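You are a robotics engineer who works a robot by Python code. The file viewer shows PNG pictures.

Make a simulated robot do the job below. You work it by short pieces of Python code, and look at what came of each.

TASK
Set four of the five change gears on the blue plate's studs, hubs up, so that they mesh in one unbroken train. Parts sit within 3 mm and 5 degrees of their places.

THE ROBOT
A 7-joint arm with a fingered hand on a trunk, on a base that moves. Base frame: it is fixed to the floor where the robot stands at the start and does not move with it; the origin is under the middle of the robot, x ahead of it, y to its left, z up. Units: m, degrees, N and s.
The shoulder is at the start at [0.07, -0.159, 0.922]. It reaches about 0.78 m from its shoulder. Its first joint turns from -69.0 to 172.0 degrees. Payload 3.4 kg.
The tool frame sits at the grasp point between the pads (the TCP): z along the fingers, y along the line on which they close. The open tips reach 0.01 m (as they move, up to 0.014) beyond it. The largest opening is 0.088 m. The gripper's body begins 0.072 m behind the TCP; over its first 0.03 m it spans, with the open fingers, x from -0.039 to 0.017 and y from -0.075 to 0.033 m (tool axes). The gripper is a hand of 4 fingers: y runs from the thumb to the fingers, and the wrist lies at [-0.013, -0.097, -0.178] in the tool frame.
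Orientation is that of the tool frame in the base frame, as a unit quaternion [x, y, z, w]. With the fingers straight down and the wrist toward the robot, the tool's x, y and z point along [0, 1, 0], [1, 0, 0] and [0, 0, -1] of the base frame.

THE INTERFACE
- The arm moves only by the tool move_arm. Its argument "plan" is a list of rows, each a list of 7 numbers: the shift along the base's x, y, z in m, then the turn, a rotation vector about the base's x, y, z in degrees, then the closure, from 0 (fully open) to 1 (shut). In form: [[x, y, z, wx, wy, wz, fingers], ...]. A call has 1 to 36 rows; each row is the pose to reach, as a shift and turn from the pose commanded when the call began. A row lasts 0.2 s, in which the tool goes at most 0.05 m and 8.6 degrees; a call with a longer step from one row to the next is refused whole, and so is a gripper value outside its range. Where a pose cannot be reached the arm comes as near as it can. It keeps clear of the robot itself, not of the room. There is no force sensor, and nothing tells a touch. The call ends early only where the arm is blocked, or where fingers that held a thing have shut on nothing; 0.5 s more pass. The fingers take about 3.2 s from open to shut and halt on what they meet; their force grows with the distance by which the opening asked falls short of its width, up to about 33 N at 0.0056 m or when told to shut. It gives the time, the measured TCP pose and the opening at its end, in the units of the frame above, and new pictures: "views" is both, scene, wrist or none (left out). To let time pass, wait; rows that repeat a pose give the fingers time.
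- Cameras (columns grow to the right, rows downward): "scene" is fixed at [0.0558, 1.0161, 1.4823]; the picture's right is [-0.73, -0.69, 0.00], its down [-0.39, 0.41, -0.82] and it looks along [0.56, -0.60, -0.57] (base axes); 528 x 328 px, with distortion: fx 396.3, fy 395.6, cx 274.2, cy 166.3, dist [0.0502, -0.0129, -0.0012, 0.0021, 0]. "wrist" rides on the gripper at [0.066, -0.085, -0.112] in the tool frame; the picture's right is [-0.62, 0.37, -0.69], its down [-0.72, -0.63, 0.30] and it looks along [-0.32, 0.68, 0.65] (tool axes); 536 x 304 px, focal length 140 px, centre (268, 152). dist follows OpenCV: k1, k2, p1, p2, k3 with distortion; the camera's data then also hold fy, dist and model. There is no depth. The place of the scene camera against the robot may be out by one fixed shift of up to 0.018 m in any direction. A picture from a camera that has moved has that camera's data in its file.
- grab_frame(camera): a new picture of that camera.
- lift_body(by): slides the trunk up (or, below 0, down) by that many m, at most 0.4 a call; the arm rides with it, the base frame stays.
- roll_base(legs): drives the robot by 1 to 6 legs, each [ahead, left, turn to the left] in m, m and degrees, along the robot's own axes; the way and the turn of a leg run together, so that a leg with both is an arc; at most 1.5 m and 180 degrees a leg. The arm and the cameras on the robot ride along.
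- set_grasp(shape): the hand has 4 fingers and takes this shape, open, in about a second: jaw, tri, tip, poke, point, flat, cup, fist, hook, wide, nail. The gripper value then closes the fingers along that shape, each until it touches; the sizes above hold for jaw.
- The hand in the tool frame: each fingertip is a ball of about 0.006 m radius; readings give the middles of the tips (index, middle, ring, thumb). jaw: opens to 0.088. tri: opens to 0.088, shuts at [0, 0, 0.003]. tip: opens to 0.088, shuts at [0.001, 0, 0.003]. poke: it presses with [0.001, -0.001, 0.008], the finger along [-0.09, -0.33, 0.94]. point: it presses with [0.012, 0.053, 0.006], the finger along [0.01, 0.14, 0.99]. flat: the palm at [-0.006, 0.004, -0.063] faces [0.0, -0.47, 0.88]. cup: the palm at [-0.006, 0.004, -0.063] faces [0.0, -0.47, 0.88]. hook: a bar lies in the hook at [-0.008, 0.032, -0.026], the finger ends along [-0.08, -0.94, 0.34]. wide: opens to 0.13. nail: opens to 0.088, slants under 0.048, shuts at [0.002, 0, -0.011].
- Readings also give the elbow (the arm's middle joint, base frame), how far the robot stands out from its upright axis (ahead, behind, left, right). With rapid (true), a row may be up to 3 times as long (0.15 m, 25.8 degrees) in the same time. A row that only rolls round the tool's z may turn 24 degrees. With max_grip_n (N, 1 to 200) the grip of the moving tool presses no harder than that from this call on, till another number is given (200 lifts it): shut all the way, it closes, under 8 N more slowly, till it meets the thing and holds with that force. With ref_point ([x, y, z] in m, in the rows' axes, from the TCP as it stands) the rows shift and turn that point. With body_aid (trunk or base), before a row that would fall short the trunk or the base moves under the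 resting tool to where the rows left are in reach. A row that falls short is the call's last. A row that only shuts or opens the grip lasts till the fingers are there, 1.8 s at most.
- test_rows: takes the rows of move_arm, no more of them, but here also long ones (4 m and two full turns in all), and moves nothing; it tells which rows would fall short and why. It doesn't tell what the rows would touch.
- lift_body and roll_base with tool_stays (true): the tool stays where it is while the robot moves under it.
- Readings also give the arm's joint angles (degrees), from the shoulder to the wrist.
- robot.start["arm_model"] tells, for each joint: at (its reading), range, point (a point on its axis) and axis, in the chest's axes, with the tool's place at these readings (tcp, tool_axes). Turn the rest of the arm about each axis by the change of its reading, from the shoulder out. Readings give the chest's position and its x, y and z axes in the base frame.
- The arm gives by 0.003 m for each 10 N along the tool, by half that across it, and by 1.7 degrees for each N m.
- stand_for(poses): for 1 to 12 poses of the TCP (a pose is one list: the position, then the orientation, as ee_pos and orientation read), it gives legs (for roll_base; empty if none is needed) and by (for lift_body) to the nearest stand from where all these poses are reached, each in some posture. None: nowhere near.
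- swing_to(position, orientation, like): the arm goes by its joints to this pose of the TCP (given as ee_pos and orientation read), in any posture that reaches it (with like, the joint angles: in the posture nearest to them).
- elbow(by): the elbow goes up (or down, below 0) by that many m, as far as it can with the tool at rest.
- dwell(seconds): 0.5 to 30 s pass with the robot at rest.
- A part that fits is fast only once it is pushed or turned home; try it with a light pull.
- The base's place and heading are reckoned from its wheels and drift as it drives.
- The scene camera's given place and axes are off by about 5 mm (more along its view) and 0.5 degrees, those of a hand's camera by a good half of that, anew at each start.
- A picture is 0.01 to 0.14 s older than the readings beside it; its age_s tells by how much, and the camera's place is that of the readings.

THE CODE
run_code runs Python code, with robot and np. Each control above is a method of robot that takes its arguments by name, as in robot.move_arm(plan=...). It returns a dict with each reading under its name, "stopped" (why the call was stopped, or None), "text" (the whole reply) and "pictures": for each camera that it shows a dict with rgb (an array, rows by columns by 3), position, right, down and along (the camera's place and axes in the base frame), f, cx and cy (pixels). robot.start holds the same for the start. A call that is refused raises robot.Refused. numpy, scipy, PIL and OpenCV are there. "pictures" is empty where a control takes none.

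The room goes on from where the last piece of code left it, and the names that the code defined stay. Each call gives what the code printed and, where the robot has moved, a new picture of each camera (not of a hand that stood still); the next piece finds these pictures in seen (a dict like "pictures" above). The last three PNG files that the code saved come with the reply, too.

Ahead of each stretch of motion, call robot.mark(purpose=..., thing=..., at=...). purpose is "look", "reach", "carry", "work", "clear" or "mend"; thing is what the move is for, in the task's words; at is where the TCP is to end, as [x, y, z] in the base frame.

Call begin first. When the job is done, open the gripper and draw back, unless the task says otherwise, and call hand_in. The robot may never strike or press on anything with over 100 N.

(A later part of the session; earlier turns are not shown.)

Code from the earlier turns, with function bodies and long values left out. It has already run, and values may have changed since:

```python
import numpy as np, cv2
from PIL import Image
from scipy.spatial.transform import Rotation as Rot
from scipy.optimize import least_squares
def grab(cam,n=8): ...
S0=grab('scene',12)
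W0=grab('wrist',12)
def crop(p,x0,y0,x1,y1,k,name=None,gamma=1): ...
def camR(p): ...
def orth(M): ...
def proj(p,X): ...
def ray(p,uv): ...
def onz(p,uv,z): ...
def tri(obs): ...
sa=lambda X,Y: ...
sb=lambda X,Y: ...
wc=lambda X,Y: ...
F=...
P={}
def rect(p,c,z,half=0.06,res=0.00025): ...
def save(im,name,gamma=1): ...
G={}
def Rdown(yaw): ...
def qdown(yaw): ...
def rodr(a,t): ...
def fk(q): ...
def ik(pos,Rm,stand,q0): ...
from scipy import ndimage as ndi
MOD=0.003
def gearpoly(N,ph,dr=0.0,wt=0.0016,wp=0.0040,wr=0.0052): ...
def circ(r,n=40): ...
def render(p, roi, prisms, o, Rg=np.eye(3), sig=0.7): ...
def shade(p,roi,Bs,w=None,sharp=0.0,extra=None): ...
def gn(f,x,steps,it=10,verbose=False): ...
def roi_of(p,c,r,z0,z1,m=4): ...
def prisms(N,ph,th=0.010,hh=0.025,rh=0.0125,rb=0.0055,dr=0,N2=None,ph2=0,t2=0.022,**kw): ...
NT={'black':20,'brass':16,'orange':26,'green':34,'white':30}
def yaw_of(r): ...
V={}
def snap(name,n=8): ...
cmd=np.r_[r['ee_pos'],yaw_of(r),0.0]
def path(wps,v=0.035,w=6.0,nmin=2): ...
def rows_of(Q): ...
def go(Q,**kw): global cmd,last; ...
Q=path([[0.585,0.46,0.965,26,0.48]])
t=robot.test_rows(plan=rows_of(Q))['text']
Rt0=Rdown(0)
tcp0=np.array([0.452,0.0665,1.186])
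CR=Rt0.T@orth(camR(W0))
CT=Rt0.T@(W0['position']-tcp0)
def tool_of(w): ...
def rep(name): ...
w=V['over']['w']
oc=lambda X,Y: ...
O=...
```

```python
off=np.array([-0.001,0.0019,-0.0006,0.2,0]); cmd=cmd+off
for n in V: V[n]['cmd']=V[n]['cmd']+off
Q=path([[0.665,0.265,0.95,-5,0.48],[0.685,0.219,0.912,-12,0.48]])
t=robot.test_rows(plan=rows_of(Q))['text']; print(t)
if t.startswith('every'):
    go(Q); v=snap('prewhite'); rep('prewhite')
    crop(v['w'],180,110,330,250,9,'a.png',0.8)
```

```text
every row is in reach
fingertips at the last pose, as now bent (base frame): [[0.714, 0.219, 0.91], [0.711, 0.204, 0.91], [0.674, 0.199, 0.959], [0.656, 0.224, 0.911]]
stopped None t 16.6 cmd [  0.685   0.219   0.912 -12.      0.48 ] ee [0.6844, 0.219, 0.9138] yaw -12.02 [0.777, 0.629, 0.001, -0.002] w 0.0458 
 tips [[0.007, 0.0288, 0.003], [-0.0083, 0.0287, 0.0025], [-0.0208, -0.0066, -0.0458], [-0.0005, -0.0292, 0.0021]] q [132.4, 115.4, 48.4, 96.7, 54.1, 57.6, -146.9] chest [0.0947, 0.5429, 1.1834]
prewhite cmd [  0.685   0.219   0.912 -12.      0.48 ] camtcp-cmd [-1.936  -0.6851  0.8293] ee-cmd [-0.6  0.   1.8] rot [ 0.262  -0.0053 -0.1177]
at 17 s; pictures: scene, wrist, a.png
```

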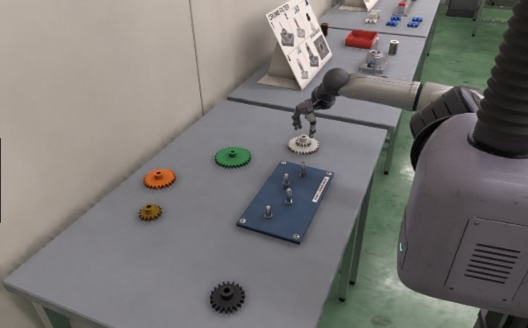

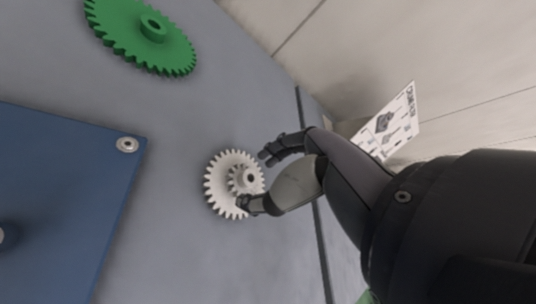

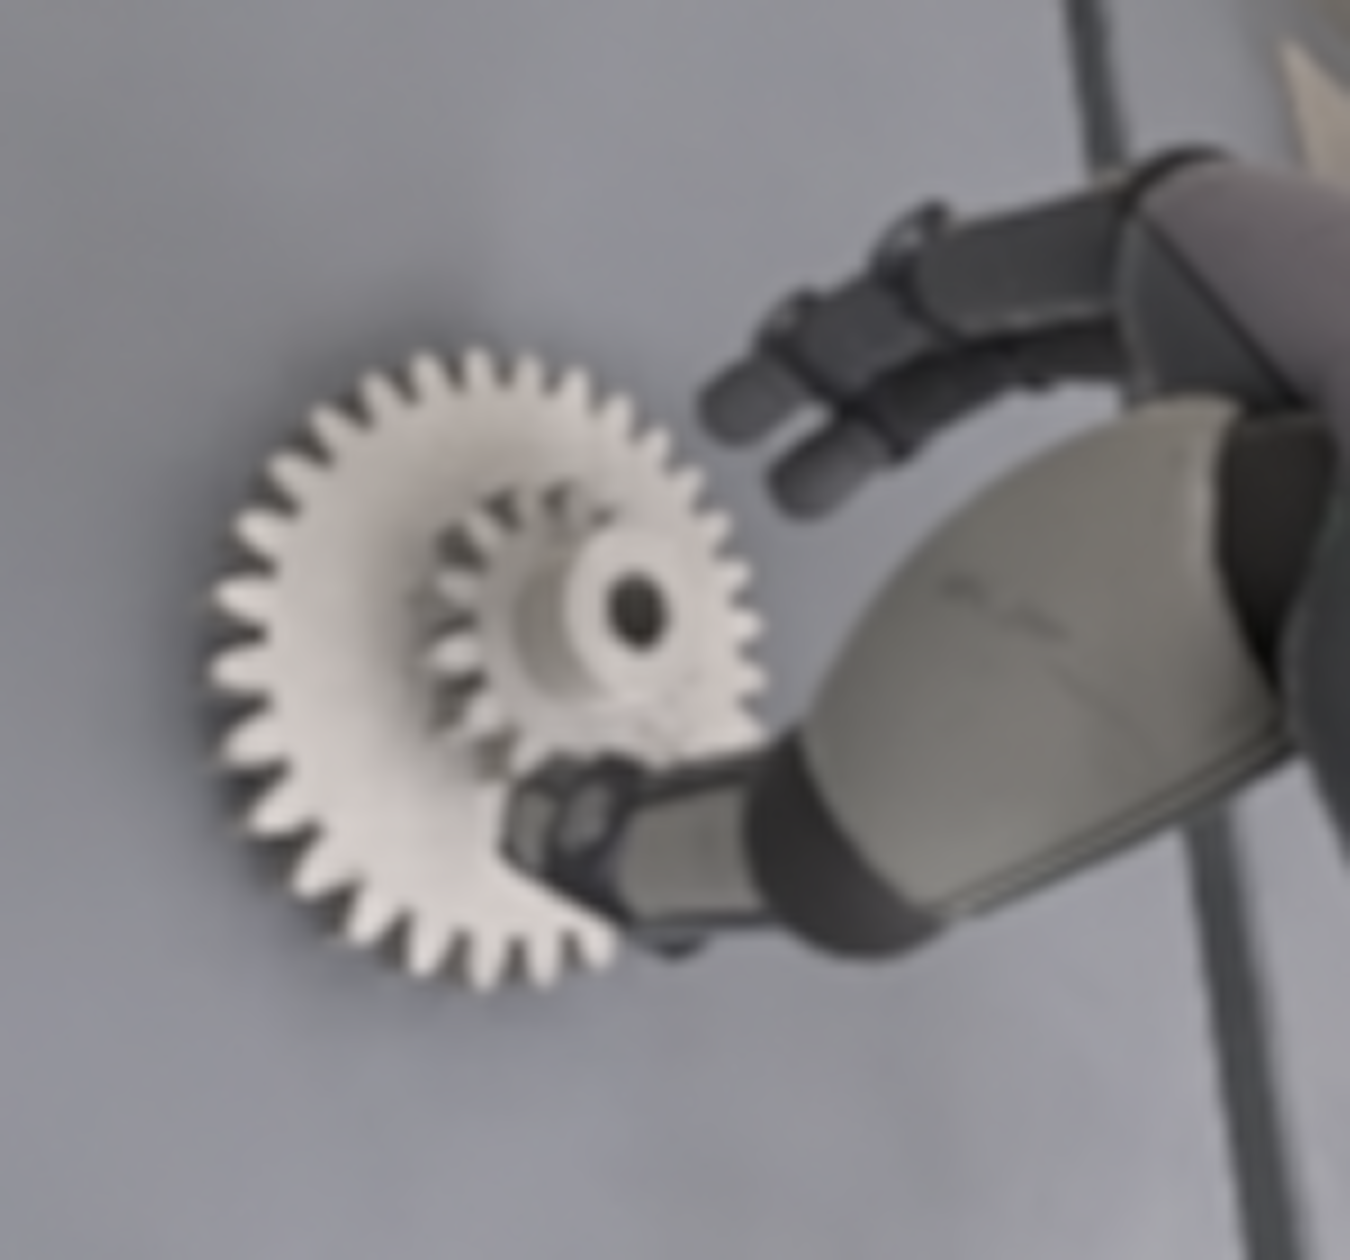

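```python
def mask_from(polys,x0,y0,k,dil=1):
    m=np.zeros((304*4,536*4),np.uint8)
    for pl in polys: cv2.fillPoly(m,[np.round((np.array(pl)/k+[x0,y0])*4).astype(np.int32)],1)
    m=cv2.resize(m.astype(np.float32),(536,304),interpolation=cv2.INTER_AREA)>0.05
    return 1.0-(ndi.binary_dilation(m,iterations=dil) if dil else m)
M48=mask_from([[(495,850),(505,780),(560,752),(680,760),(790,725),(880,580),(1000,470),(1120,400),(1000,405),(900,465),(810,525),(765,505),(765,465),(815,415),(735,450),(695,420),(705,375),(790,290),(930,195),(1200,140),(1350,180),(1350,960),(680,960),(610,935)]],180,110,9)
SH=dict(th=0.0095,hh=0.024,rh=0.012,rb=0.0055,dr=-0.0003,wt=0.0013,wp=0.004,wr=0.005)
def fitgear(p,N,x0,free,mask=None,fixed=None,it=12,m=3,scan=True,name=None):
    D=dict(SH); D.update(x=0,y=0,z=0,rx=0,ry=0,ph=0,sig=0.7)
    if N==30: D.update(N2=14,ph2=0,t2=0.0215,hh=0.036)
    D.update(x0)
    roi=roi_of(p,np.array([D['x'],D['y']]),MOD*(N+2)/2+0.002,D['z'],D['z']+0.016,m=m)
    w=None if mask is None else mask[roi[1]:roi[3],roi[0]:roi[2]]
    def ev(D):
        kw={k:v for k,v in D.items() if k not in('x','y','z','rx','ry','sig','ph')}
        Rg=Rot.from_rotvec([D['rx'],D['ry'],0],degrees=True).as_matrix()
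        return shade(p,roi,render(p,roi,prisms(N,D['ph'],**kw),np.array([D['x'],D['y'],D['z']]),Rg,sig=max(0.2,D['sig'])),w)
    st=lambda k:{'ph':0.4,'ph2':1.0,'rx':0.5,'ry':0.5,'sig':0.05}.get(k,2.5e-4)
    def opt(keys,it):
        x,e=gn(lambda x:ev({**D,**dict(zip(keys,x))})[0],[D[k] for k in keys],[st(k) for k in keys],it); D.update(zip(keys,map(float,x))); return e
    if scan:
        for rnd in range(2):
            D['ph']=min((np.sum(ev({**D,'ph':a})[0]**2),a) for a in np.arange(8)*45/N)[1]
            if N==30: D['ph2']=min((np.sum(ev({**D,'ph2':a})[0]**2),a) for a in np.arange(8)*45/D['N2'])[1]
            opt(['x','y','ph'],6)
    e=opt(free,it); _,M,I=ev(D)
    if name:
        ww=1 if w is None else (0.4+0.6*w[...,None])
        im=np.hstack([I*ww,M*ww]).astype(np.float32); k=1400/im.shape[1]
        save(cv2.resize(im,None,fx=k,fy=k,interpolation=cv2.INTER_CUBIC),name,0.8)
    print({k:round(D[k],5 if st(k)<0.01 else 2) for k in dict.fromkeys(['x','y','z']+list(free))},'rms',round(e,2))
    return D
w=V['prewhite']['w']
D=fitgear(w,30,dict(x=0.685,y=0.219,z=0.853),['x','y','z','ph','ph2','sig'],M48)
Dw=fitgear(w,30,D,['x','y','z','ph','ph2','sig','hh','t2','rh','rb','wt','wp','wr','th'],M48,scan=False,name='a.png',it=20)
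for N2 in (13,14,15): print(N2,end=' '); fitgear(w,30,{**Dw,'N2':N2},['ph2'],M48)
Do=fitgear(V['over']['w'],30,Dw,['x','y','ph','ph2'],scan=False,name='b.png')
print(tri([(w,proj(w,[Dw['x'],Dw['y'],Dw['z']+Dw['th']])),(V['over']['w'],proj(V['over']['w'],[Do['x'],Do['y'],Do['z']+Do['th']]))]))
p,R=tool_of(w); c=crop(w,225,130,305,225,14,None,0.7).copy()
for tp in V['prewhite']['r']['fingertips']:
    X=p+R@np.array(tp); uv=proj(w,X); d=(X-w['position'])@w['along']
    cv2.circle(c,tuple(np.round((uv-[225,130])*14).astype(int).tolist()),int(0.006/d*140*14),(255,0,0),1)
Image.fromarray(c).save('c.png')
```

```text
{'x': 0.68862, 'y': 0.21792, 'z': 0.85175, 'ph': 2.12, 'ph2': 23.59, 'sig': 0.72} rms 10.28
{'x': 0.68908, 'y': 0.21742, 'z': 0.85307, 'ph': 2.09, 'ph2': 24.04, 'sig': 0.78, 'hh': 0.03316, 't2': 0.01903, 'rh': 0.01208, 'rb': 0.00522, 'wt': 0.00217, 'wp': 0.00592, 'wr': 0.0053, 'th': 0.00759} rms 9.46
13 {'x': 0.68903, 'y': 0.21764, 'z': 0.85307, 'ph2': 17.31} rms 10.65
14 {'x': 0.68903, 'y': 0.21739, 'z': 0.85307, 'ph2': 23.55} rms 9.43
15 {'x': 0.68911, 'y': 0.21733, 'z': 0.85307, 'ph2': 6.61} rms 9.78
{'x': 0.68735, 'y': 0.21641, 'z': 0.85307, 'ph': 1.86, 'ph2': 24.84} rms 8.3
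(array([0.6882, 0.2169, 0.8607]), [array([-0.0008, -0.0006, -0.0001]), array([0.0008, 0.0006, 0.0001])])
at 17 s; pictures: a.png, b.png, c.png
```

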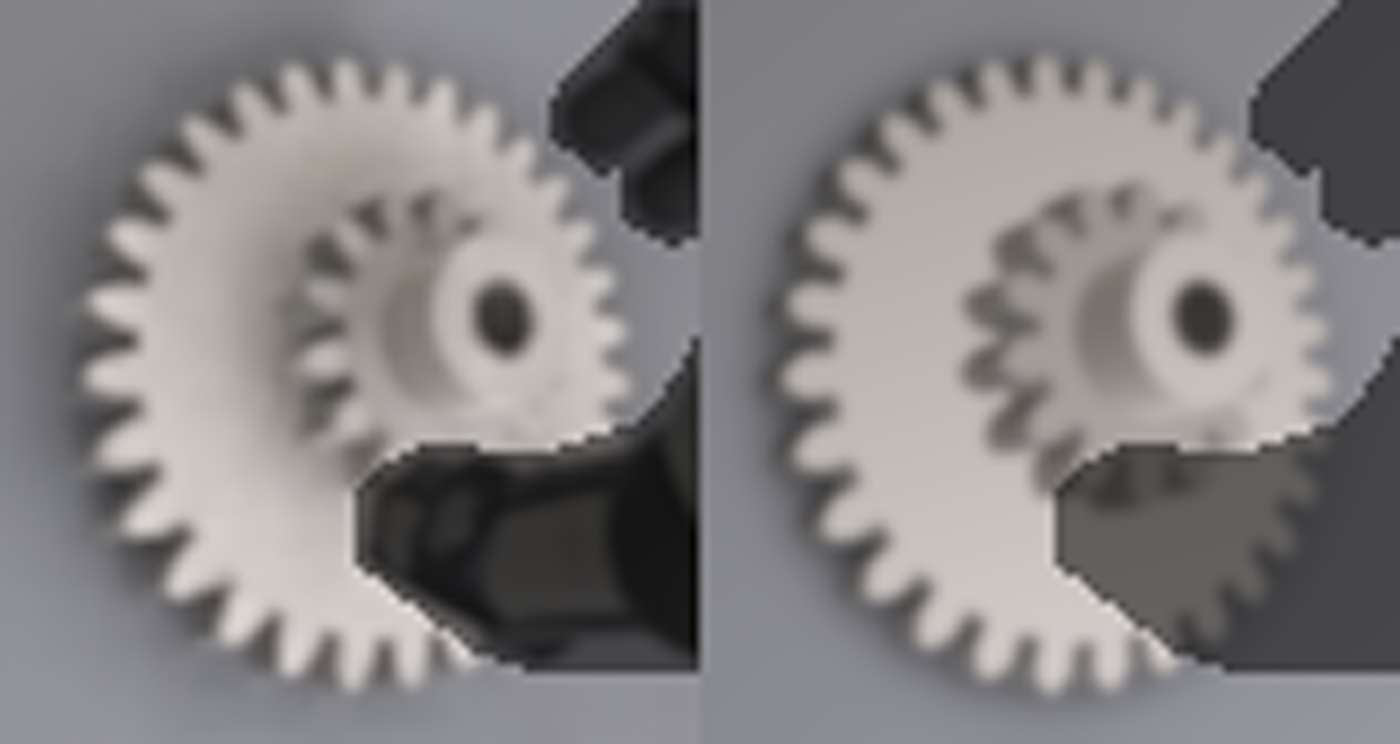

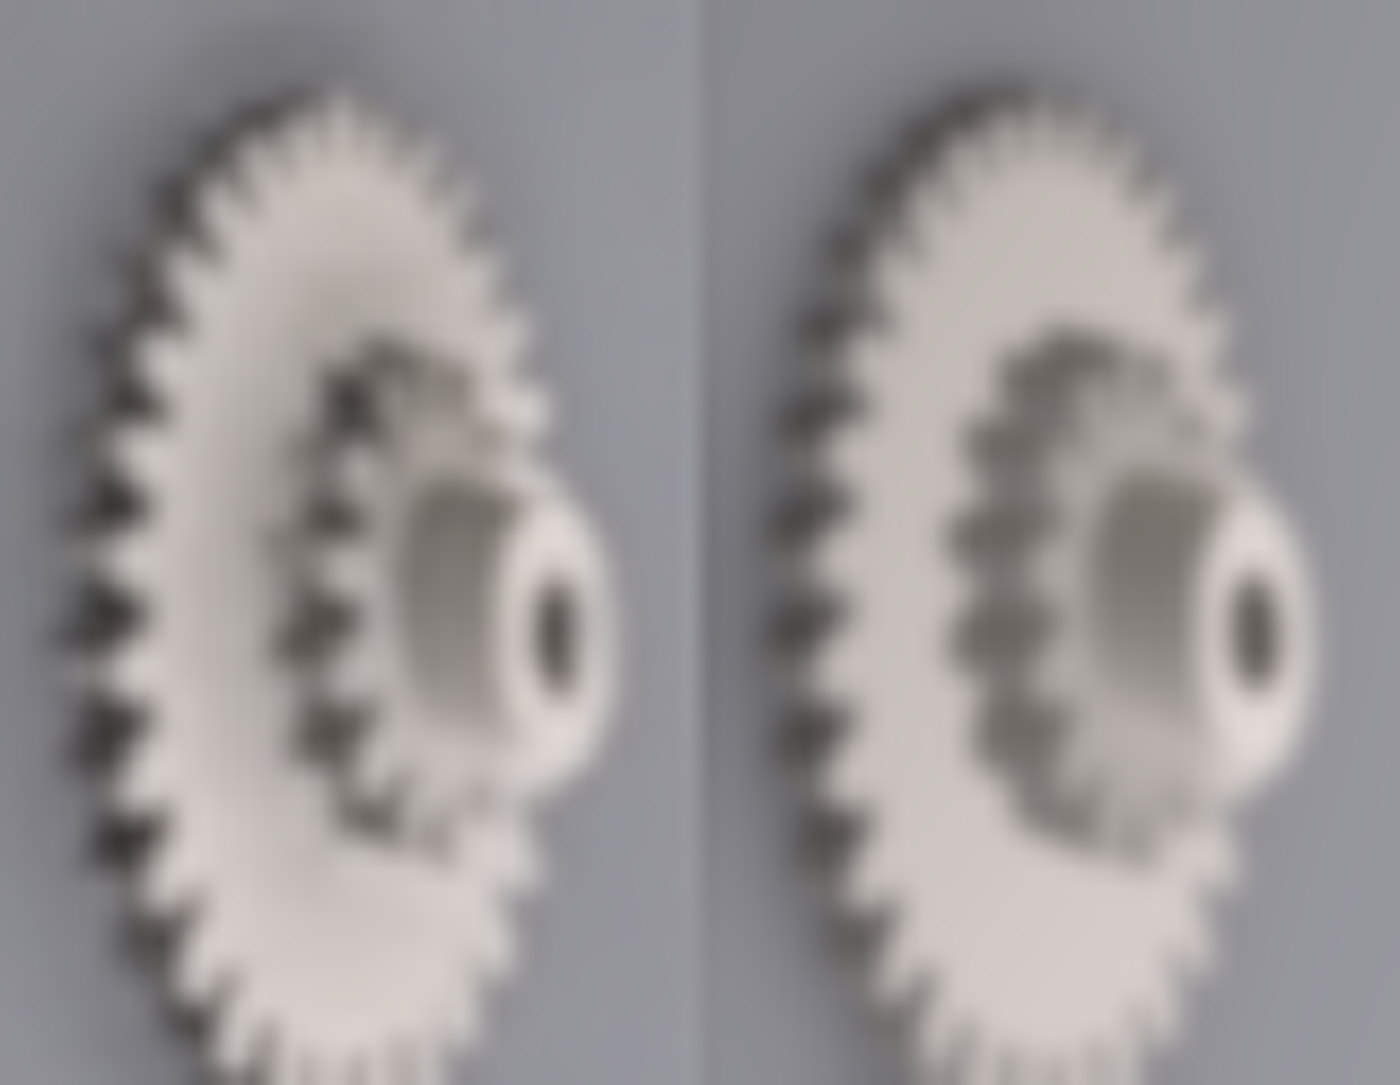

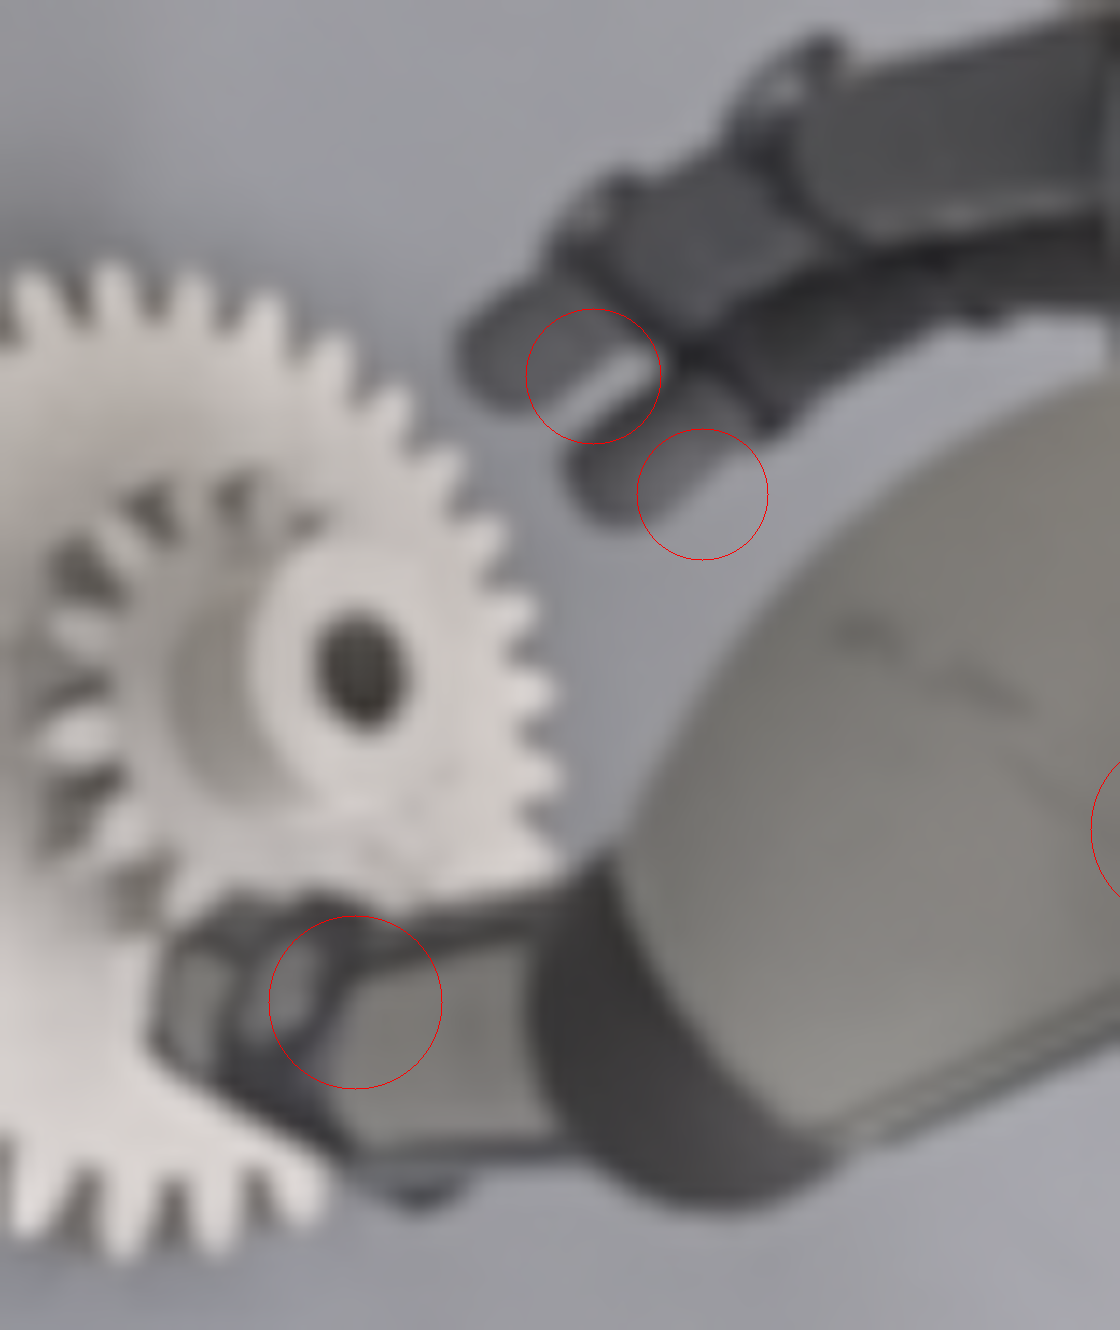

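```python
V['start']=dict(w=W0,s=S0,r={k:v for k,v in robot.start.items() if k!='pictures'},cmd=np.r_[tcp0,0,0])
outs=[];org={}
for n in ('start','stand','over','prewhite'):
    v=V[n]; p,R=tool_of(v['w']); s_=v['s']; uv=proj(s_,p); h={'stand':50,'start':35}.get(n,25); k=700/(2*h)
    x0=int(uv[0])-h; y0=max(0,int(uv[1])-h); org[n]=(x0,y0,k)
    c=crop(s_,x0,y0,x0+2*h,y0+2*h,k,None,0.7).copy()
    for tp in v['r']['fingertips']:
        X=p+R@np.array(tp); uv=proj(s_,X); d=(X-s_['position'])@s_['along']
        cv2.circle(c,tuple(np.round((uv-[x0,y0])*k).astype(int).tolist()),int(0.006/d*396*k),(255,0,0),1)
    outs.append(c)
print(org)
Image.fromarray(np.vstack([np.hstack(outs[:2]),np.hstack(outs[2:])])).save('a.png')
outs=[]
for n in ('start','stand'):
    w=V[n]['w'];p,R=tool_of(w); c=crop(w,215,120,305,245,8,None,0.6).copy()
    for tp in V[n]['r']['fingertips']:
        X=p+R@np.array(tp); uv=proj(w,X); d=(X-w['position'])@w['along']
        cv2.circle(c,tuple(np.round((uv-[215,120])*8).astype(int).tolist()),int(0.006/d*140*8),(255,0,0),1)
    outs.append(c)
Image.fromarray(np.hstack(outs)).save('b.png')
```

```text
{'start': (390, 4, 10.0), 'stand': (102, 117, 7.0), 'over': (247, 137, 14.0), 'prewhite': (280, 104, 14.0)}
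at 17 s; pictures: a.png, b.png
```

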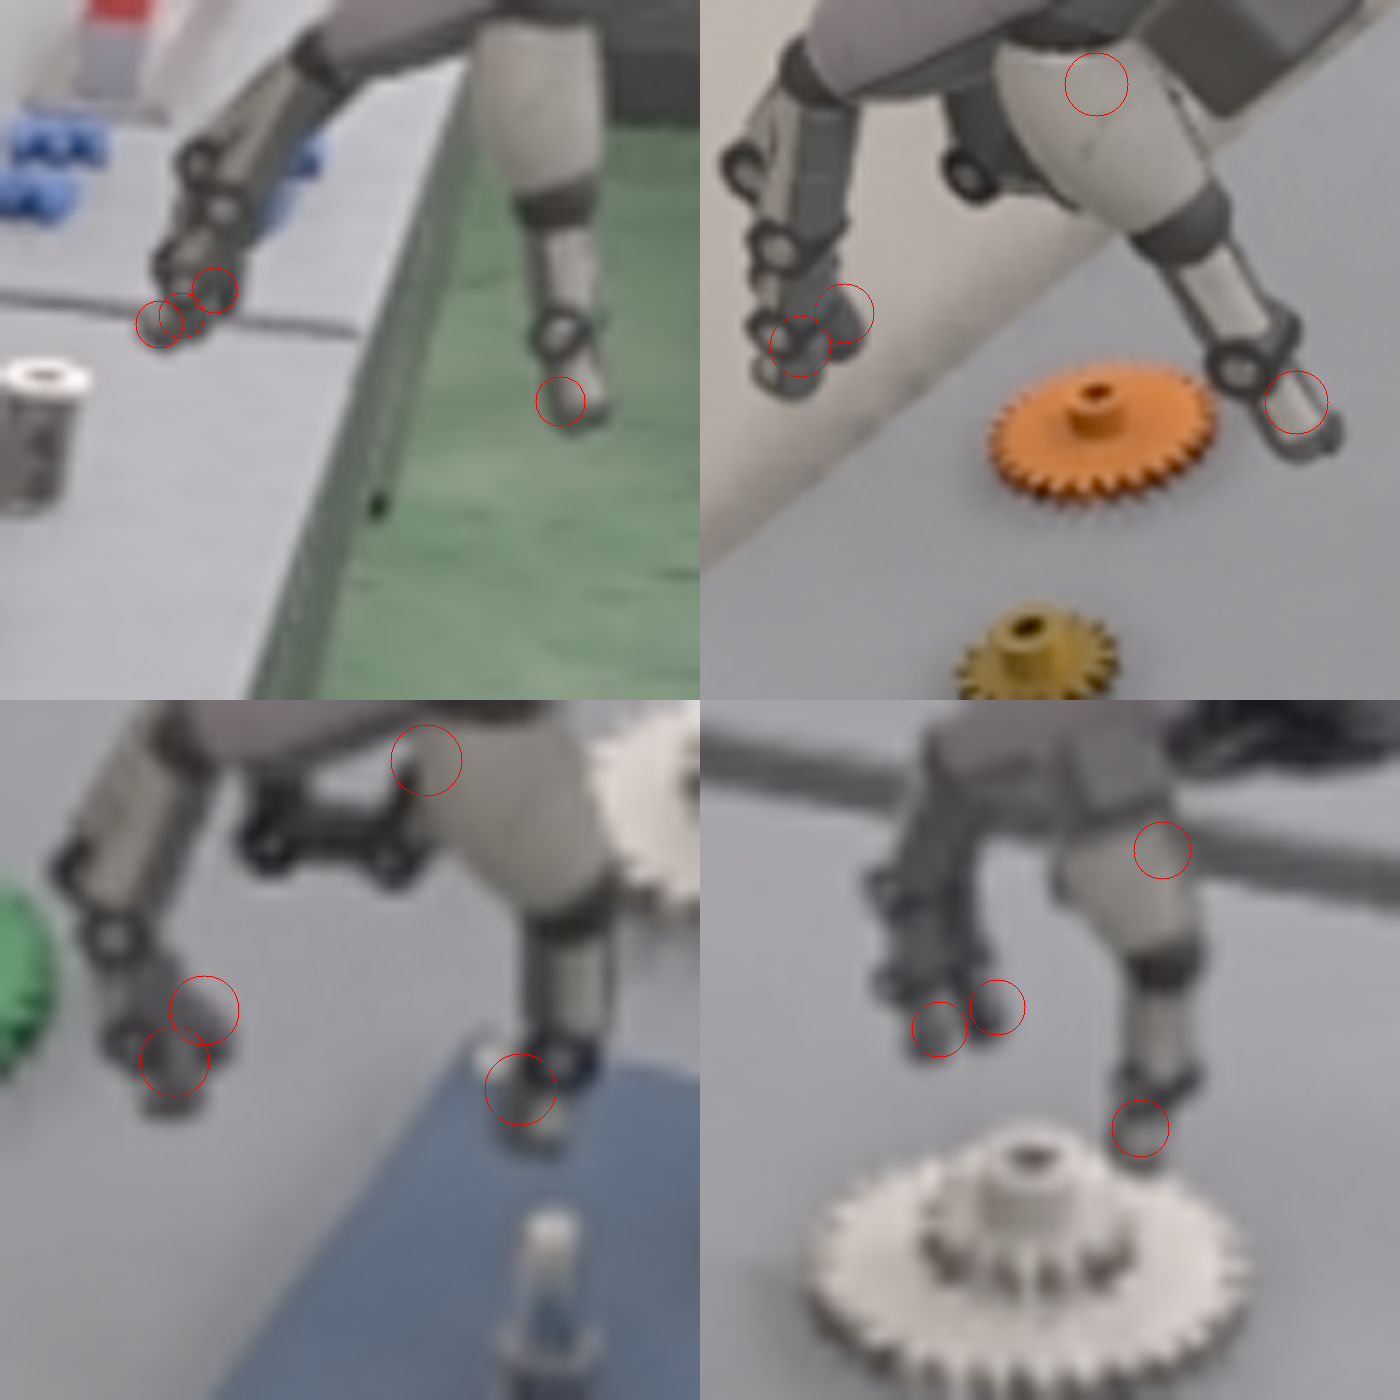

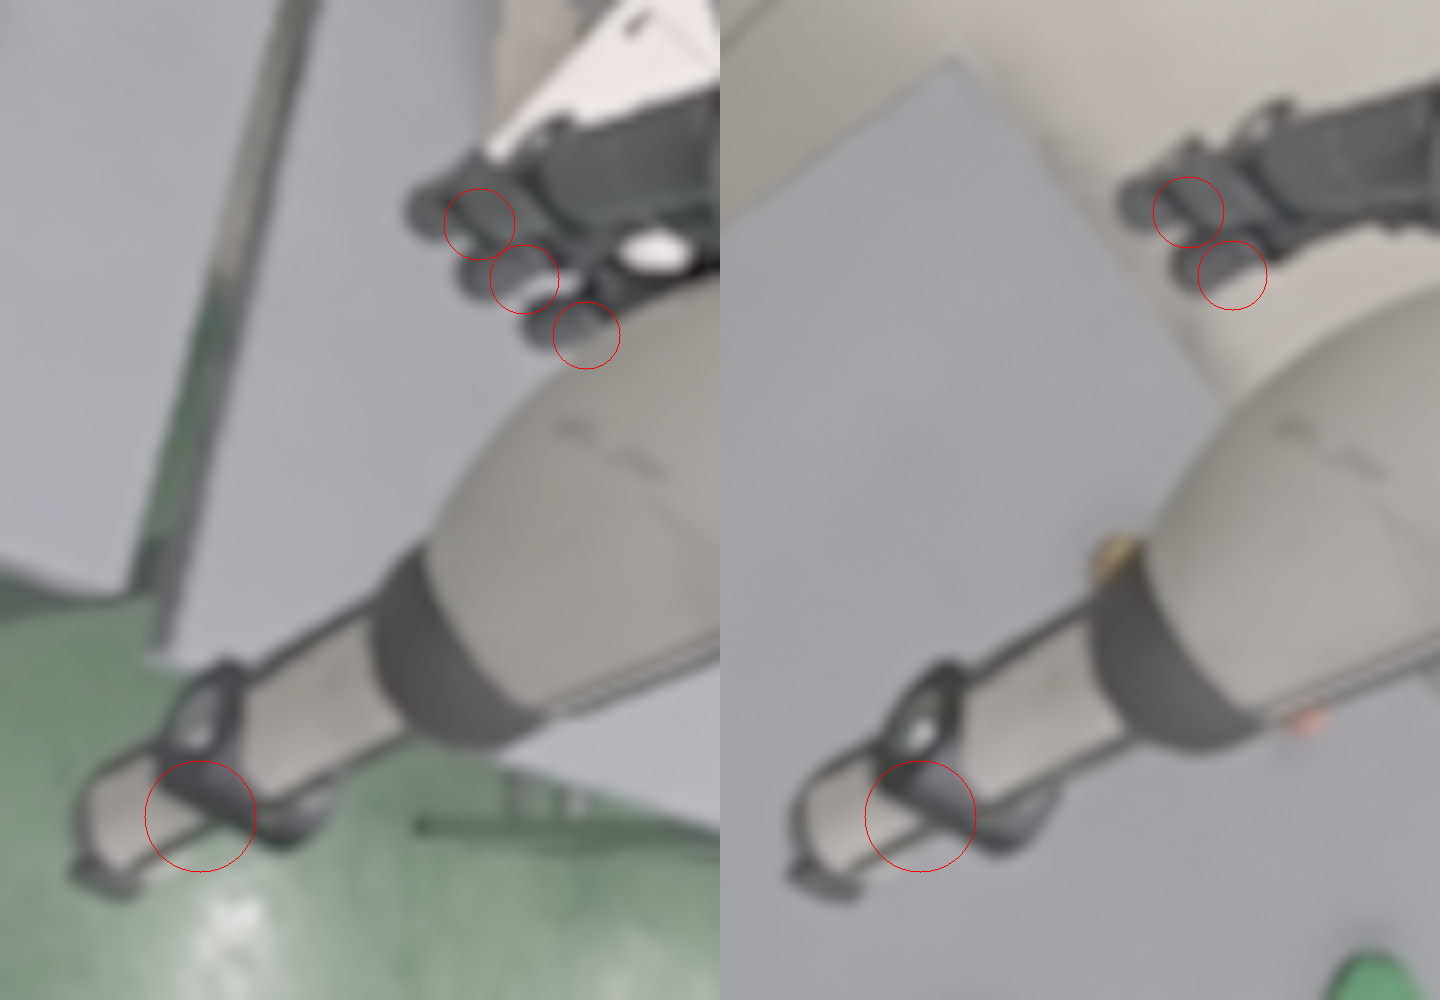

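```python
SH.update(th=0.009,hh=0.023,rb=0.0053,wt=0.0015,wp=0.0045,wr=0.0052)
NT['green']=33
obs=[]  # view, cam, point, uv, sigma
def addgear(view,cam,k,mask=None,x0=None,sg=0.25):
    p=V[view][cam]; D0=dict(x=G[k][0],y=G[k][1],z=0.852,sig=0.7 if cam=='w' else 0.4)
    if k=='white': D0.update(hh=0.0348,t2=0.0208)
    if x0: D0.update(x0)
    print(view,cam,k,end=' '); D=fitgear(p,NT[k],D0,['x','y','ph'],mask)
    obs.append((view,cam,'g_'+k,proj(p,[D['x'],D['y'],D['z']+0.009]),sg)); return D
for k in NT: addgear('start','s',k)
addgear('start','w','white');addgear('start','w','green');addgear('stand','w','green');addgear('stand','w','black')
addgear('over','w','white');addgear('over','w','orange');addgear('over','w','brass');addgear('prewhite','w','white',M48);addgear('prewhite','w','green')
outs=[crop(V['over']['w'],20,170,90,220,10),crop(V['over']['w'],150,105,220,155,10),crop(V['prewhite']['w'],95,120,165,170,10),crop(V['stand']['w'],225,245,295,295,10)]
Image.fromarray(np.vstack([np.hstack(outs[:2]),np.hstack(outs[2:])])).save('a.png')
```

```text
start s black {'x': 0.44452, 'y': 0.73103, 'z': 0.852, 'ph': 8.36} rms 4.81
start s brass {'x': 0.75744, 'y': 0.69835, 'z': 0.852, 'ph': 6.07} rms 5.17
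start s orange {'x': 0.85701, 'y': 0.60698, 'z': 0.852, 'ph': 11.98} rms 6.3
start s green {'x': 0.79417, 'y': 0.40385, 'z': 0.852, 'ph': 4.61} rms 4.44
start s white {'x': 0.68843, 'y': 0.21583, 'z': 0.852, 'ph': 1.81} rms 7.83
start w white {'x': 0.68514, 'y': 0.21914, 'z': 0.852, 'ph': 1.82} rms 4.87
start w green {'x': 0.788, 'y': 0.40342, 'z': 0.852, 'ph': 4.67} rms 3.18
stand w green {'x': 0.79202, 'y': 0.40336, 'z': 0.852, 'ph': 4.25} rms 2.76
stand w black {'x': 0.44449, 'y': 0.72975, 'z': 0.852, 'ph': 8.44} rms 3.29
over w white {'x': 0.68671, 'y': 0.21723, 'z': 0.852, 'ph': 2.01} rms 8.13
over w orange {'x': 0.8524, 'y': 0.6014, 'z': 0.852, 'ph': -1.52} rms 5.22
over w brass {'x': 0.75522, 'y': 0.69174, 'z': 0.852, 'ph': 7.42} rms 3.57
prewhite w white {'x': 0.68878, 'y': 0.21766, 'z': 0.852, 'ph': 2.08} rms 9.92
prewhite w green {'x': 0.79313, 'y': 0.39964, 'z': 0.852, 'ph': 4.45} rms 6.63
at 17 s; pictures: a.png
```

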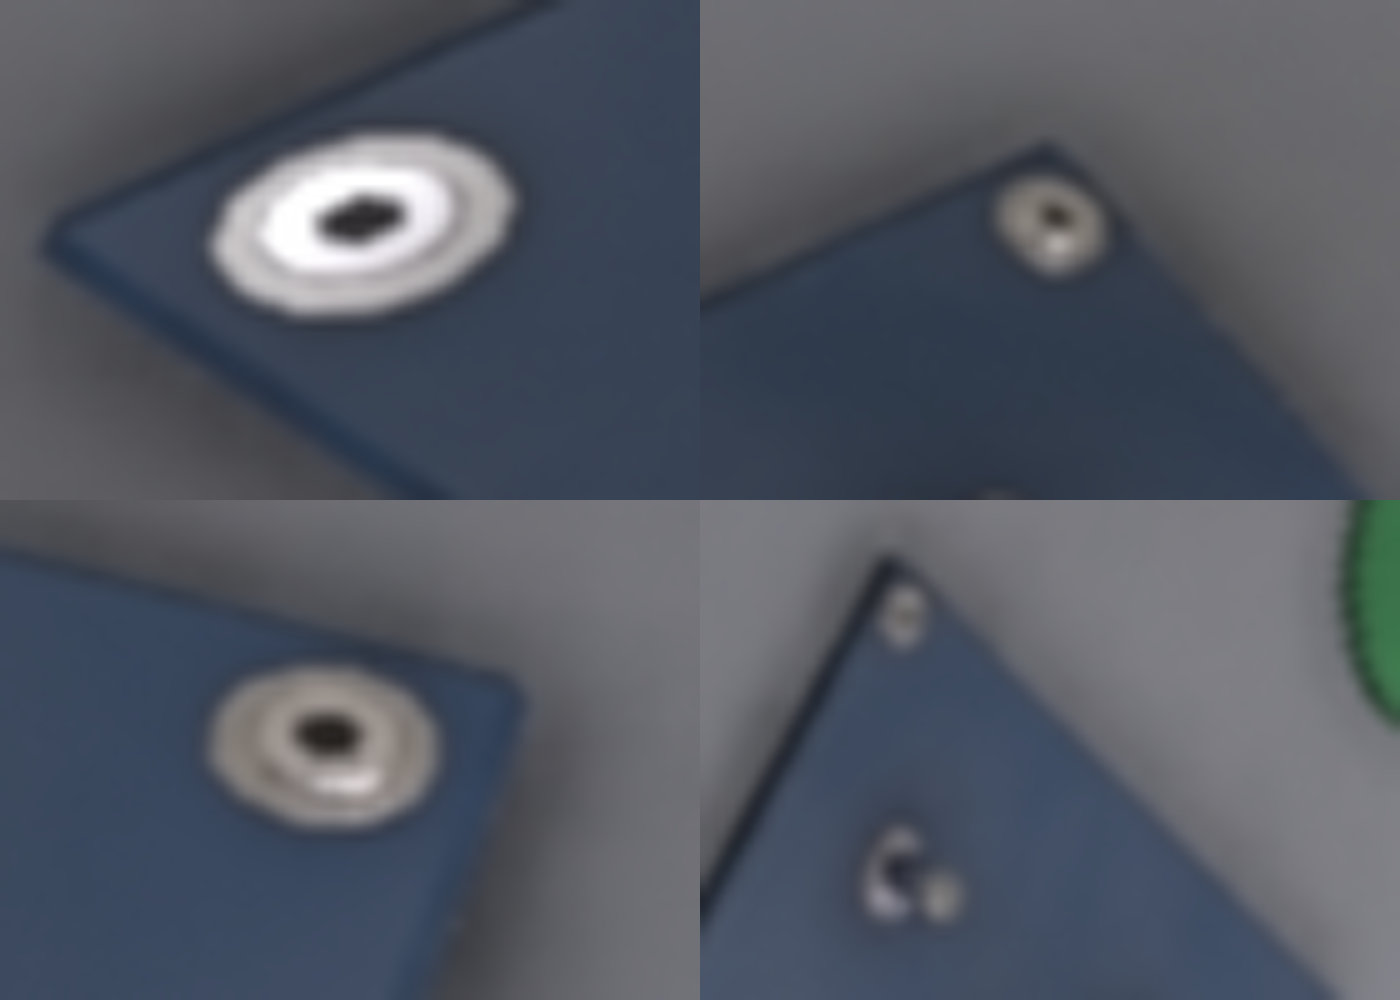

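```python
for k,(a,b) in F.items():
    if k in('white','green'): continue
    obs.append(('start','s',k,a,0.35))
    if k!='scr_fl': obs.append(('start','w',k,b,0.6))
for k,uv in O.items():
    if k!='white': obs.append(('over','w',k,uv,0.35))
obs+=[('start','s','scr_nl',sa(665,1113),0.3),('over','w','scr_nl',(20+36.8,170+22.4),0.4),('prewhite','w','scr_fr',(95+32.7,120+24.7),0.3),
('stand','w','scr_fl',(225+20.3,245+11.3),0.3),('stand','w','tipA',(225+24.3,245+39.8),0.35),('stand','w','baseA',(225+19.6,245+37.3),0.35)]
ft=[('start','w',0,(215+437/8,120+211/8)),('start','w',1,(215+487/8,120+272/8)),('start','w',2,(215+552/8,120+322/8)),
('stand','w',0,(215+430/8,120+204/8)),('stand','w',1,(215+480/8,120+266/8)),('prewhite','w',0,(225+519/14,130+351/14)),('prewhite','w',1,(225+627/14,130+467/14)),
('start','s',0,(390+16.5,4+32.7)),('start','s',3,(390+57.8,4+40.5)),('stand','s',0,(102+90/7,117+368/7)),('stand','s',1,(102+138/7,117+332/7)),('stand','s',3,(102+603/7,117+432/7)),
('over','s',0,(247+172/14,137+387/14)),('over','s',1,(247+200/14,137+340/14)),('over','s',3,(247+535/14,137+427/14)),
('prewhite','s',0,(280+232/14,104+337/14)),('prewhite','s',1,(280+278/14,104+322/14)),('prewhite','s',3,(280+437/14,104+443/14))]
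def RV(v): return Rot.from_rotvec(np.array(v,float),degrees=True).as_matrix()
def mkcam(p,pos,R,**kw):
    q=dict(p); q.update(position=pos,right=R[:,0],down=R[:,1],along=R[:,2]); q.update(kw); return q
def toolpose(X,view):
    p,R=tool_of(V[view]['w'])
    if 'v_'+view in X: d=X['v_'+view]; p=p+d[:3]/1000; R=RV(d[3:])@R
    if view=='start':
        Rz=RV([0,0,X['drift'][2]]); p=Rz@p+np.r_[X['drift'][:2]/1000,0]; R=Rz@R
    return p,R
def wcam_at(X,w,p,R): return mkcam(w,p+R@(CT+X['mount'][:3]/1000),R@RV(X['mount'][3:])@CR,f=w['f']*(1+X['wi'][0]/100),dist=np.array([X['wi'][1]/1000,0,0,0,0]))
def wcam(X,view): return wcam_at(X,V[view]['w'],*toolpose(X,view))
def scam(X,view='start'):
    s_=V[view]['s']; return mkcam(s_,S0['position']+X['scene'][:3]/1000,RV(X['scene'][3:])@orth(camR(S0)))
def point(X,k):
    z=X['z']
    if k.startswith('g_'): return np.r_[X[k],z[0]]/1000
    if k.startswith('scr'): return np.r_[X[k],z[1]]/1000
    s_=k[-1]
    if k.startswith('base'): return np.r_[X[s_],z[2] if s_ in'AB' else z[3]]/1000
    return np.r_[X[s_],z[4] if s_=='A' else z[5]]/1000
def bundle(useft=True,verbose=True):
    X0=dict(mount=np.zeros(6),scene=np.zeros(6),drift=np.zeros(3),wi=np.zeros(2),ftz=np.zeros(1),z=np.array([861,862,866,878,892,904.]))
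    pr=dict(mount=[3,3,3,.35,.35,.35],scene=[10,10,10,.5,.5,.5],drift=[10,10,1],wi=[0.3,1.0],ftz=[1.5])
    for v in {o[0] for o in obs if o[1]=='w'}: X0['v_'+v]=np.zeros(6); pr['v_'+v]=[.7,.7,.7,.08,.08,.08]
    for k in NT: X0['g_'+k]=G[k][:2]*1000
    for k in 'ABCD': X0[k]=P['tip'+k][:2]*1000
    for k in ('scr_fl','scr_fr','scr_nr'): X0[k]=P[k][:2]*1000
    X0['scr_nl']=np.array([450,525.])
    keys=list(X0); idx=np.cumsum([0]+[len(X0[k]) for k in keys])
    un=lambda x:{k:x[idx[i]:idx[i+1]] for i,k in enumerate(keys)}
    def f(x,show=False):
        X=un(x); r=[]; cams={}; sc=scam(X)
        def cam(v,c):
            if c=='s': return sc
            if v not in cams: cams[v]=wcam(X,v)
            return cams[v]
        for v,c,k,uv,sg in obs:
            e=proj(cam(v,c),point(X,k))-uv; r+=list(e/sg)
            if show and np.abs(e/sg).max()>1.5: print('  res',v,c,k,e)
        for v,c,i,uv in ft:
            p,R=toolpose(X,v); e=proj(cam(v,c),p+R@(np.array(V[v]['r']['fingertips'][i])+[0,0,X['ftz'][0]/1000]))-uv
            if useft: r+=list(e/(1.0 if i<3 else 1.5))
            if show and (np.abs(e).max()>1.0): print('  ft',v,c,i,e)
        for k,s_ in pr.items(): r+=list(X[k]/s_)
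        return np.array(r)
    res=least_squares(f,np.concatenate([X0[k] for k in keys]),loss='soft_l1',f_scale=1.5)
    X=un(res.x); Sd=un(np.sqrt(np.diag(np.linalg.inv(res.jac.T@res.jac))))
    if verbose:
        f(res.x,True); print('cost',res.cost,len(res.fun)-len(res.x))
        for k in keys: print(k,np.round(X[k],2),'+-',np.round(Sd[k],2))
        print([round(np.linalg.norm(X[a]-X[b]),2) for a,b in('AB','BC','CD')])
    return X
Xn=bundle(False); X=bundle(True)
```

```text
res over w baseD [-0.5376 -0.0101]
  ft start w 0 [4.1004 2.1699]
  ft start w 1 [3.5821 1.3886]
  ft start w 2 [3.2543 2.2104]
  ft stand w 0 [3.5666 1.4862]
  ft stand w 1 [2.8859 1.6244]
  ft prewhite w 0 [4.0048 2.3455]
  ft prewhite w 1 [4.1691 2.5667]
  ft start s 0 [ 1.2956 -1.6106]
  ft start s 3 [ 0.1748 -1.8377]
  ft stand s 0 [ 1.5368 -2.7801]
  ft stand s 1 [ 0.9152 -2.355 ]
  ft stand s 3 [-0.7395 -3.9701]
  ft over s 0 [ 0.7013 -1.8554]
  ft over s 1 [ 0.8034 -2.1463]
  ft over s 3 [-0.4449 -2.7663]
  ft prewhite s 0 [ 1.2072 -0.9226]
  ft prewhite s 1 [ 2.051  -1.4133]
  ft prewhite s 3 [ 1.0098 -1.422 ]
cost 9.763989821389323 70
mount [-1.31  1.21 -0.06 -0.25  0.1  -0.11] +- [1.82 1.84 2.9  0.17 0.11 0.19]
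scene [ 0.83 -1.79 -0.52  0.19 -0.11  0.03] +- [3.08 3.08 5.03 0.18 0.18 0.18]
drift [-1.02 -0.64 -0.45] +- [2.51 3.09 0.21]
wi [ 0.01 -0.04] +- [0.27 0.82]
ftz [-0.] +- [1.5]
z [857.34 859.79 863.18 874.96 888.75 900.41] +- [3.18 3.1  3.16 3.17 3.15 3.1 ]
v_stand [ 0.02 -0.09  0.11 -0.01 -0.   -0.01] +- [0.66 0.67 0.67 0.08 0.08 0.07]
v_over [ 0.09  0.22 -0.2   0.    0.   -0.  ] +- [0.62 0.63 0.57 0.07 0.08 0.07]
v_prewhite [-0.1  -0.11  0.04 -0.   -0.    0.02] +- [0.68 0.68 0.61 0.08 0.08 0.08]
v_start [-0.   -0.    0.05  0.02 -0.01 -0.  ] +- [0.7  0.7  0.68 0.08 0.08 0.08]
g_black [448.51 730.  ] +- [2.16 2.16]
g_brass [763.51 697.3 ] +- [2.99 2.68]
g_orange [863.55 605.36] +- [3.27 2.71]
g_green [799.6  401.36] +- [2.53 2.28]
g_white [692.51 214.24] +- [2.14 2.01]
A [542.98 520.9 ] +- [1.98 1.93]
B [541.32 451.17] +- [1.89 1.84]
C [585.68 410.82] +- [1.99 1.87]
D [588.69 341.12] +- [1.97 1.87]
scr_fl [576.01 571.96] +- [2.15 2.09]
scr_fr [666.54 331.77] +- [2.08 1.92]
scr_nr [543.34 285.8 ] +- [2.04 2.  ]
scr_nl [453.13 525.12] +- [1.85 1.84]
[np.float64(69.75), np.float64(59.97), np.float64(69.76)]
  ft stand s 3 [-1.3573 -0.9334]
cost 15.442366441083003 106
mount [-5.15  1.26 -2.25 -0.29  0.1   0.13] +- [0.85 1.11 1.69 0.16 0.11 0.15]
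scene [ 5.25 -3.17  0.06  0.1  -0.11 -0.25] +- [2.57 1.7  2.84 0.12 0.15 0.14]
drift [-1.85  0.75 -0.45] +- [2.15 2.95 0.2 ]
wi [0.   0.13] +- [0.27 0.8 ]
ftz [0.52] +- [1.43]
z [859.92 862.28 865.69 877.48 891.21 902.87] +- [1.92 1.87 1.93 1.96 1.94 1.87]
v_stand [ 0.19 -0.14  0.16  0.01 -0.02  0.  ] +- [0.68 0.67 0.67 0.07 0.08 0.07]
v_over [-0.72  0.2  -0.32 -0.01  0.02 -0.01] +- [0.62 0.56 0.56 0.07 0.08 0.07]
v_prewhite [ 0.42 -0.04  0.17 -0.   -0.01  0.01] +- [0.71 0.64 0.6  0.08 0.08 0.08]
v_start [-0.01  0.   -0.02  0.02 -0.01 -0.  ] +- [0.7  0.7  0.64 0.08 0.08 0.08]
g_black [450.42 726.52] +- [1.43 0.99]
g_brass [764.77 692.27] +- [1.95 1.21]
g_orange [864.2  600.06] +- [2.19 1.28]
g_green [799.71 396.7 ] +- [1.5 1.1]
g_white [691.96 210.3 ] +- [1.27 1.14]
A [544.02 517.16] +- [1.25 0.79]
B [542.07 447.57] +- [1.2  0.83]
C [586.18 407.09] +- [1.25 0.88]
D [588.91 337.49] +- [1.26 1.03]
scr_fl [577.22 567.99] +- [1.39 0.88]
scr_fr [666.51 327.79] +- [1.23 0.92]
scr_nr [543.4  282.33] +- [1.45 1.39]
scr_nl [454.41 521.76] +- [1.26 0.85]
[np.float64(69.62), np.float64(59.87), np.float64(69.65)]
at 17 s; pictures: none, as the robot has not moved
```

```python
WH=dict(hh=0.0348,t2=0.0206)
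w=wcam(X,'prewhite'); p,R=toolpose(X,'prewhite')
D=fitgear(w,30,dict(x=0.692,y=0.2103,z=0.851,**WH),['x','y','z','ph','ph2'],M48)
g=(np.array([D['x'],D['y'],D['z']])+point(X,'g_white')-[0,0,0.009])/2
HC=np.array([-0.0006,0.0008,0])
tgt=g+[0,0,0.0322]-R@HC
print(p,g,tgt)
c=cmd[:3]+tgt-p; print(c)
assert np.linalg.norm(c-[0.692,0.211,0.882])<0.004
robot.mark(purpose='reach',thing='white double change gear',at=[float(x) for x in c])
Q=path([[c[0],c[1],c[2]+0.014,-12,0.48],[*c,-12,0.48]],v=0.008)
go(Q); v=snap('atwhite'); rep('atwhite')
w=wcam(X,'atwhite'); p,R=toolpose(X,'atwhite')
D=fitgear(w,30,D,['x','y','z','ph','ph2'],M48,name='a.png')
print('in tool',R.T@(np.array([D['x'],D['y'],D['z']])-p))
crop(v['s'],275,105,335,165,14,'b.png',0.8)
```

```text
{'x': 0.69001, 'y': 0.21228, 'z': 0.85482, 'ph': 1.87, 'ph2': 23.53} rms 10.09
[0.6835 0.2183 0.913 ] [0.691  0.2113 0.8529] [0.6903 0.212  0.8851]
[0.6918 0.2128 0.8841]
stopped None t 18.0 cmd [  0.6918   0.2128   0.8841 -12.       0.48  ] ee [0.6915, 0.2134, 0.8862] yaw -12.02 [0.777, 0.629, 0.001, -0.002] w 0.0458 
 tips [[0.007, 0.0288, 0.003], [-0.0083, 0.0287, 0.0025], [-0.0208, -0.0066, -0.0458], [-0.0005, -0.0292, 0.0021]] q [133.2, 113.3, 42.3, 92.1, 54.3, 51.5, -146.0] chest [0.0949, 0.5428, 1.1834]
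atwhite cmd [  0.6918   0.2128   0.8841 -12.       0.48  ] camtcp-cmd [-1.9615  1.0488  1.1933] ee-cmd [-0.3472  0.624   2.1311] rot [ 0.2942  0.0121 -0.079 ]
{'x': 0.68971, 'y': 0.21379, 'z': 0.85434, 'ph': 1.92, 'ph2': 23.38} rms 9.83
in tool [-0.0002 -0.0001  0.0309]
at 18 s; pictures: scene, wrist, a.png, b.png
```

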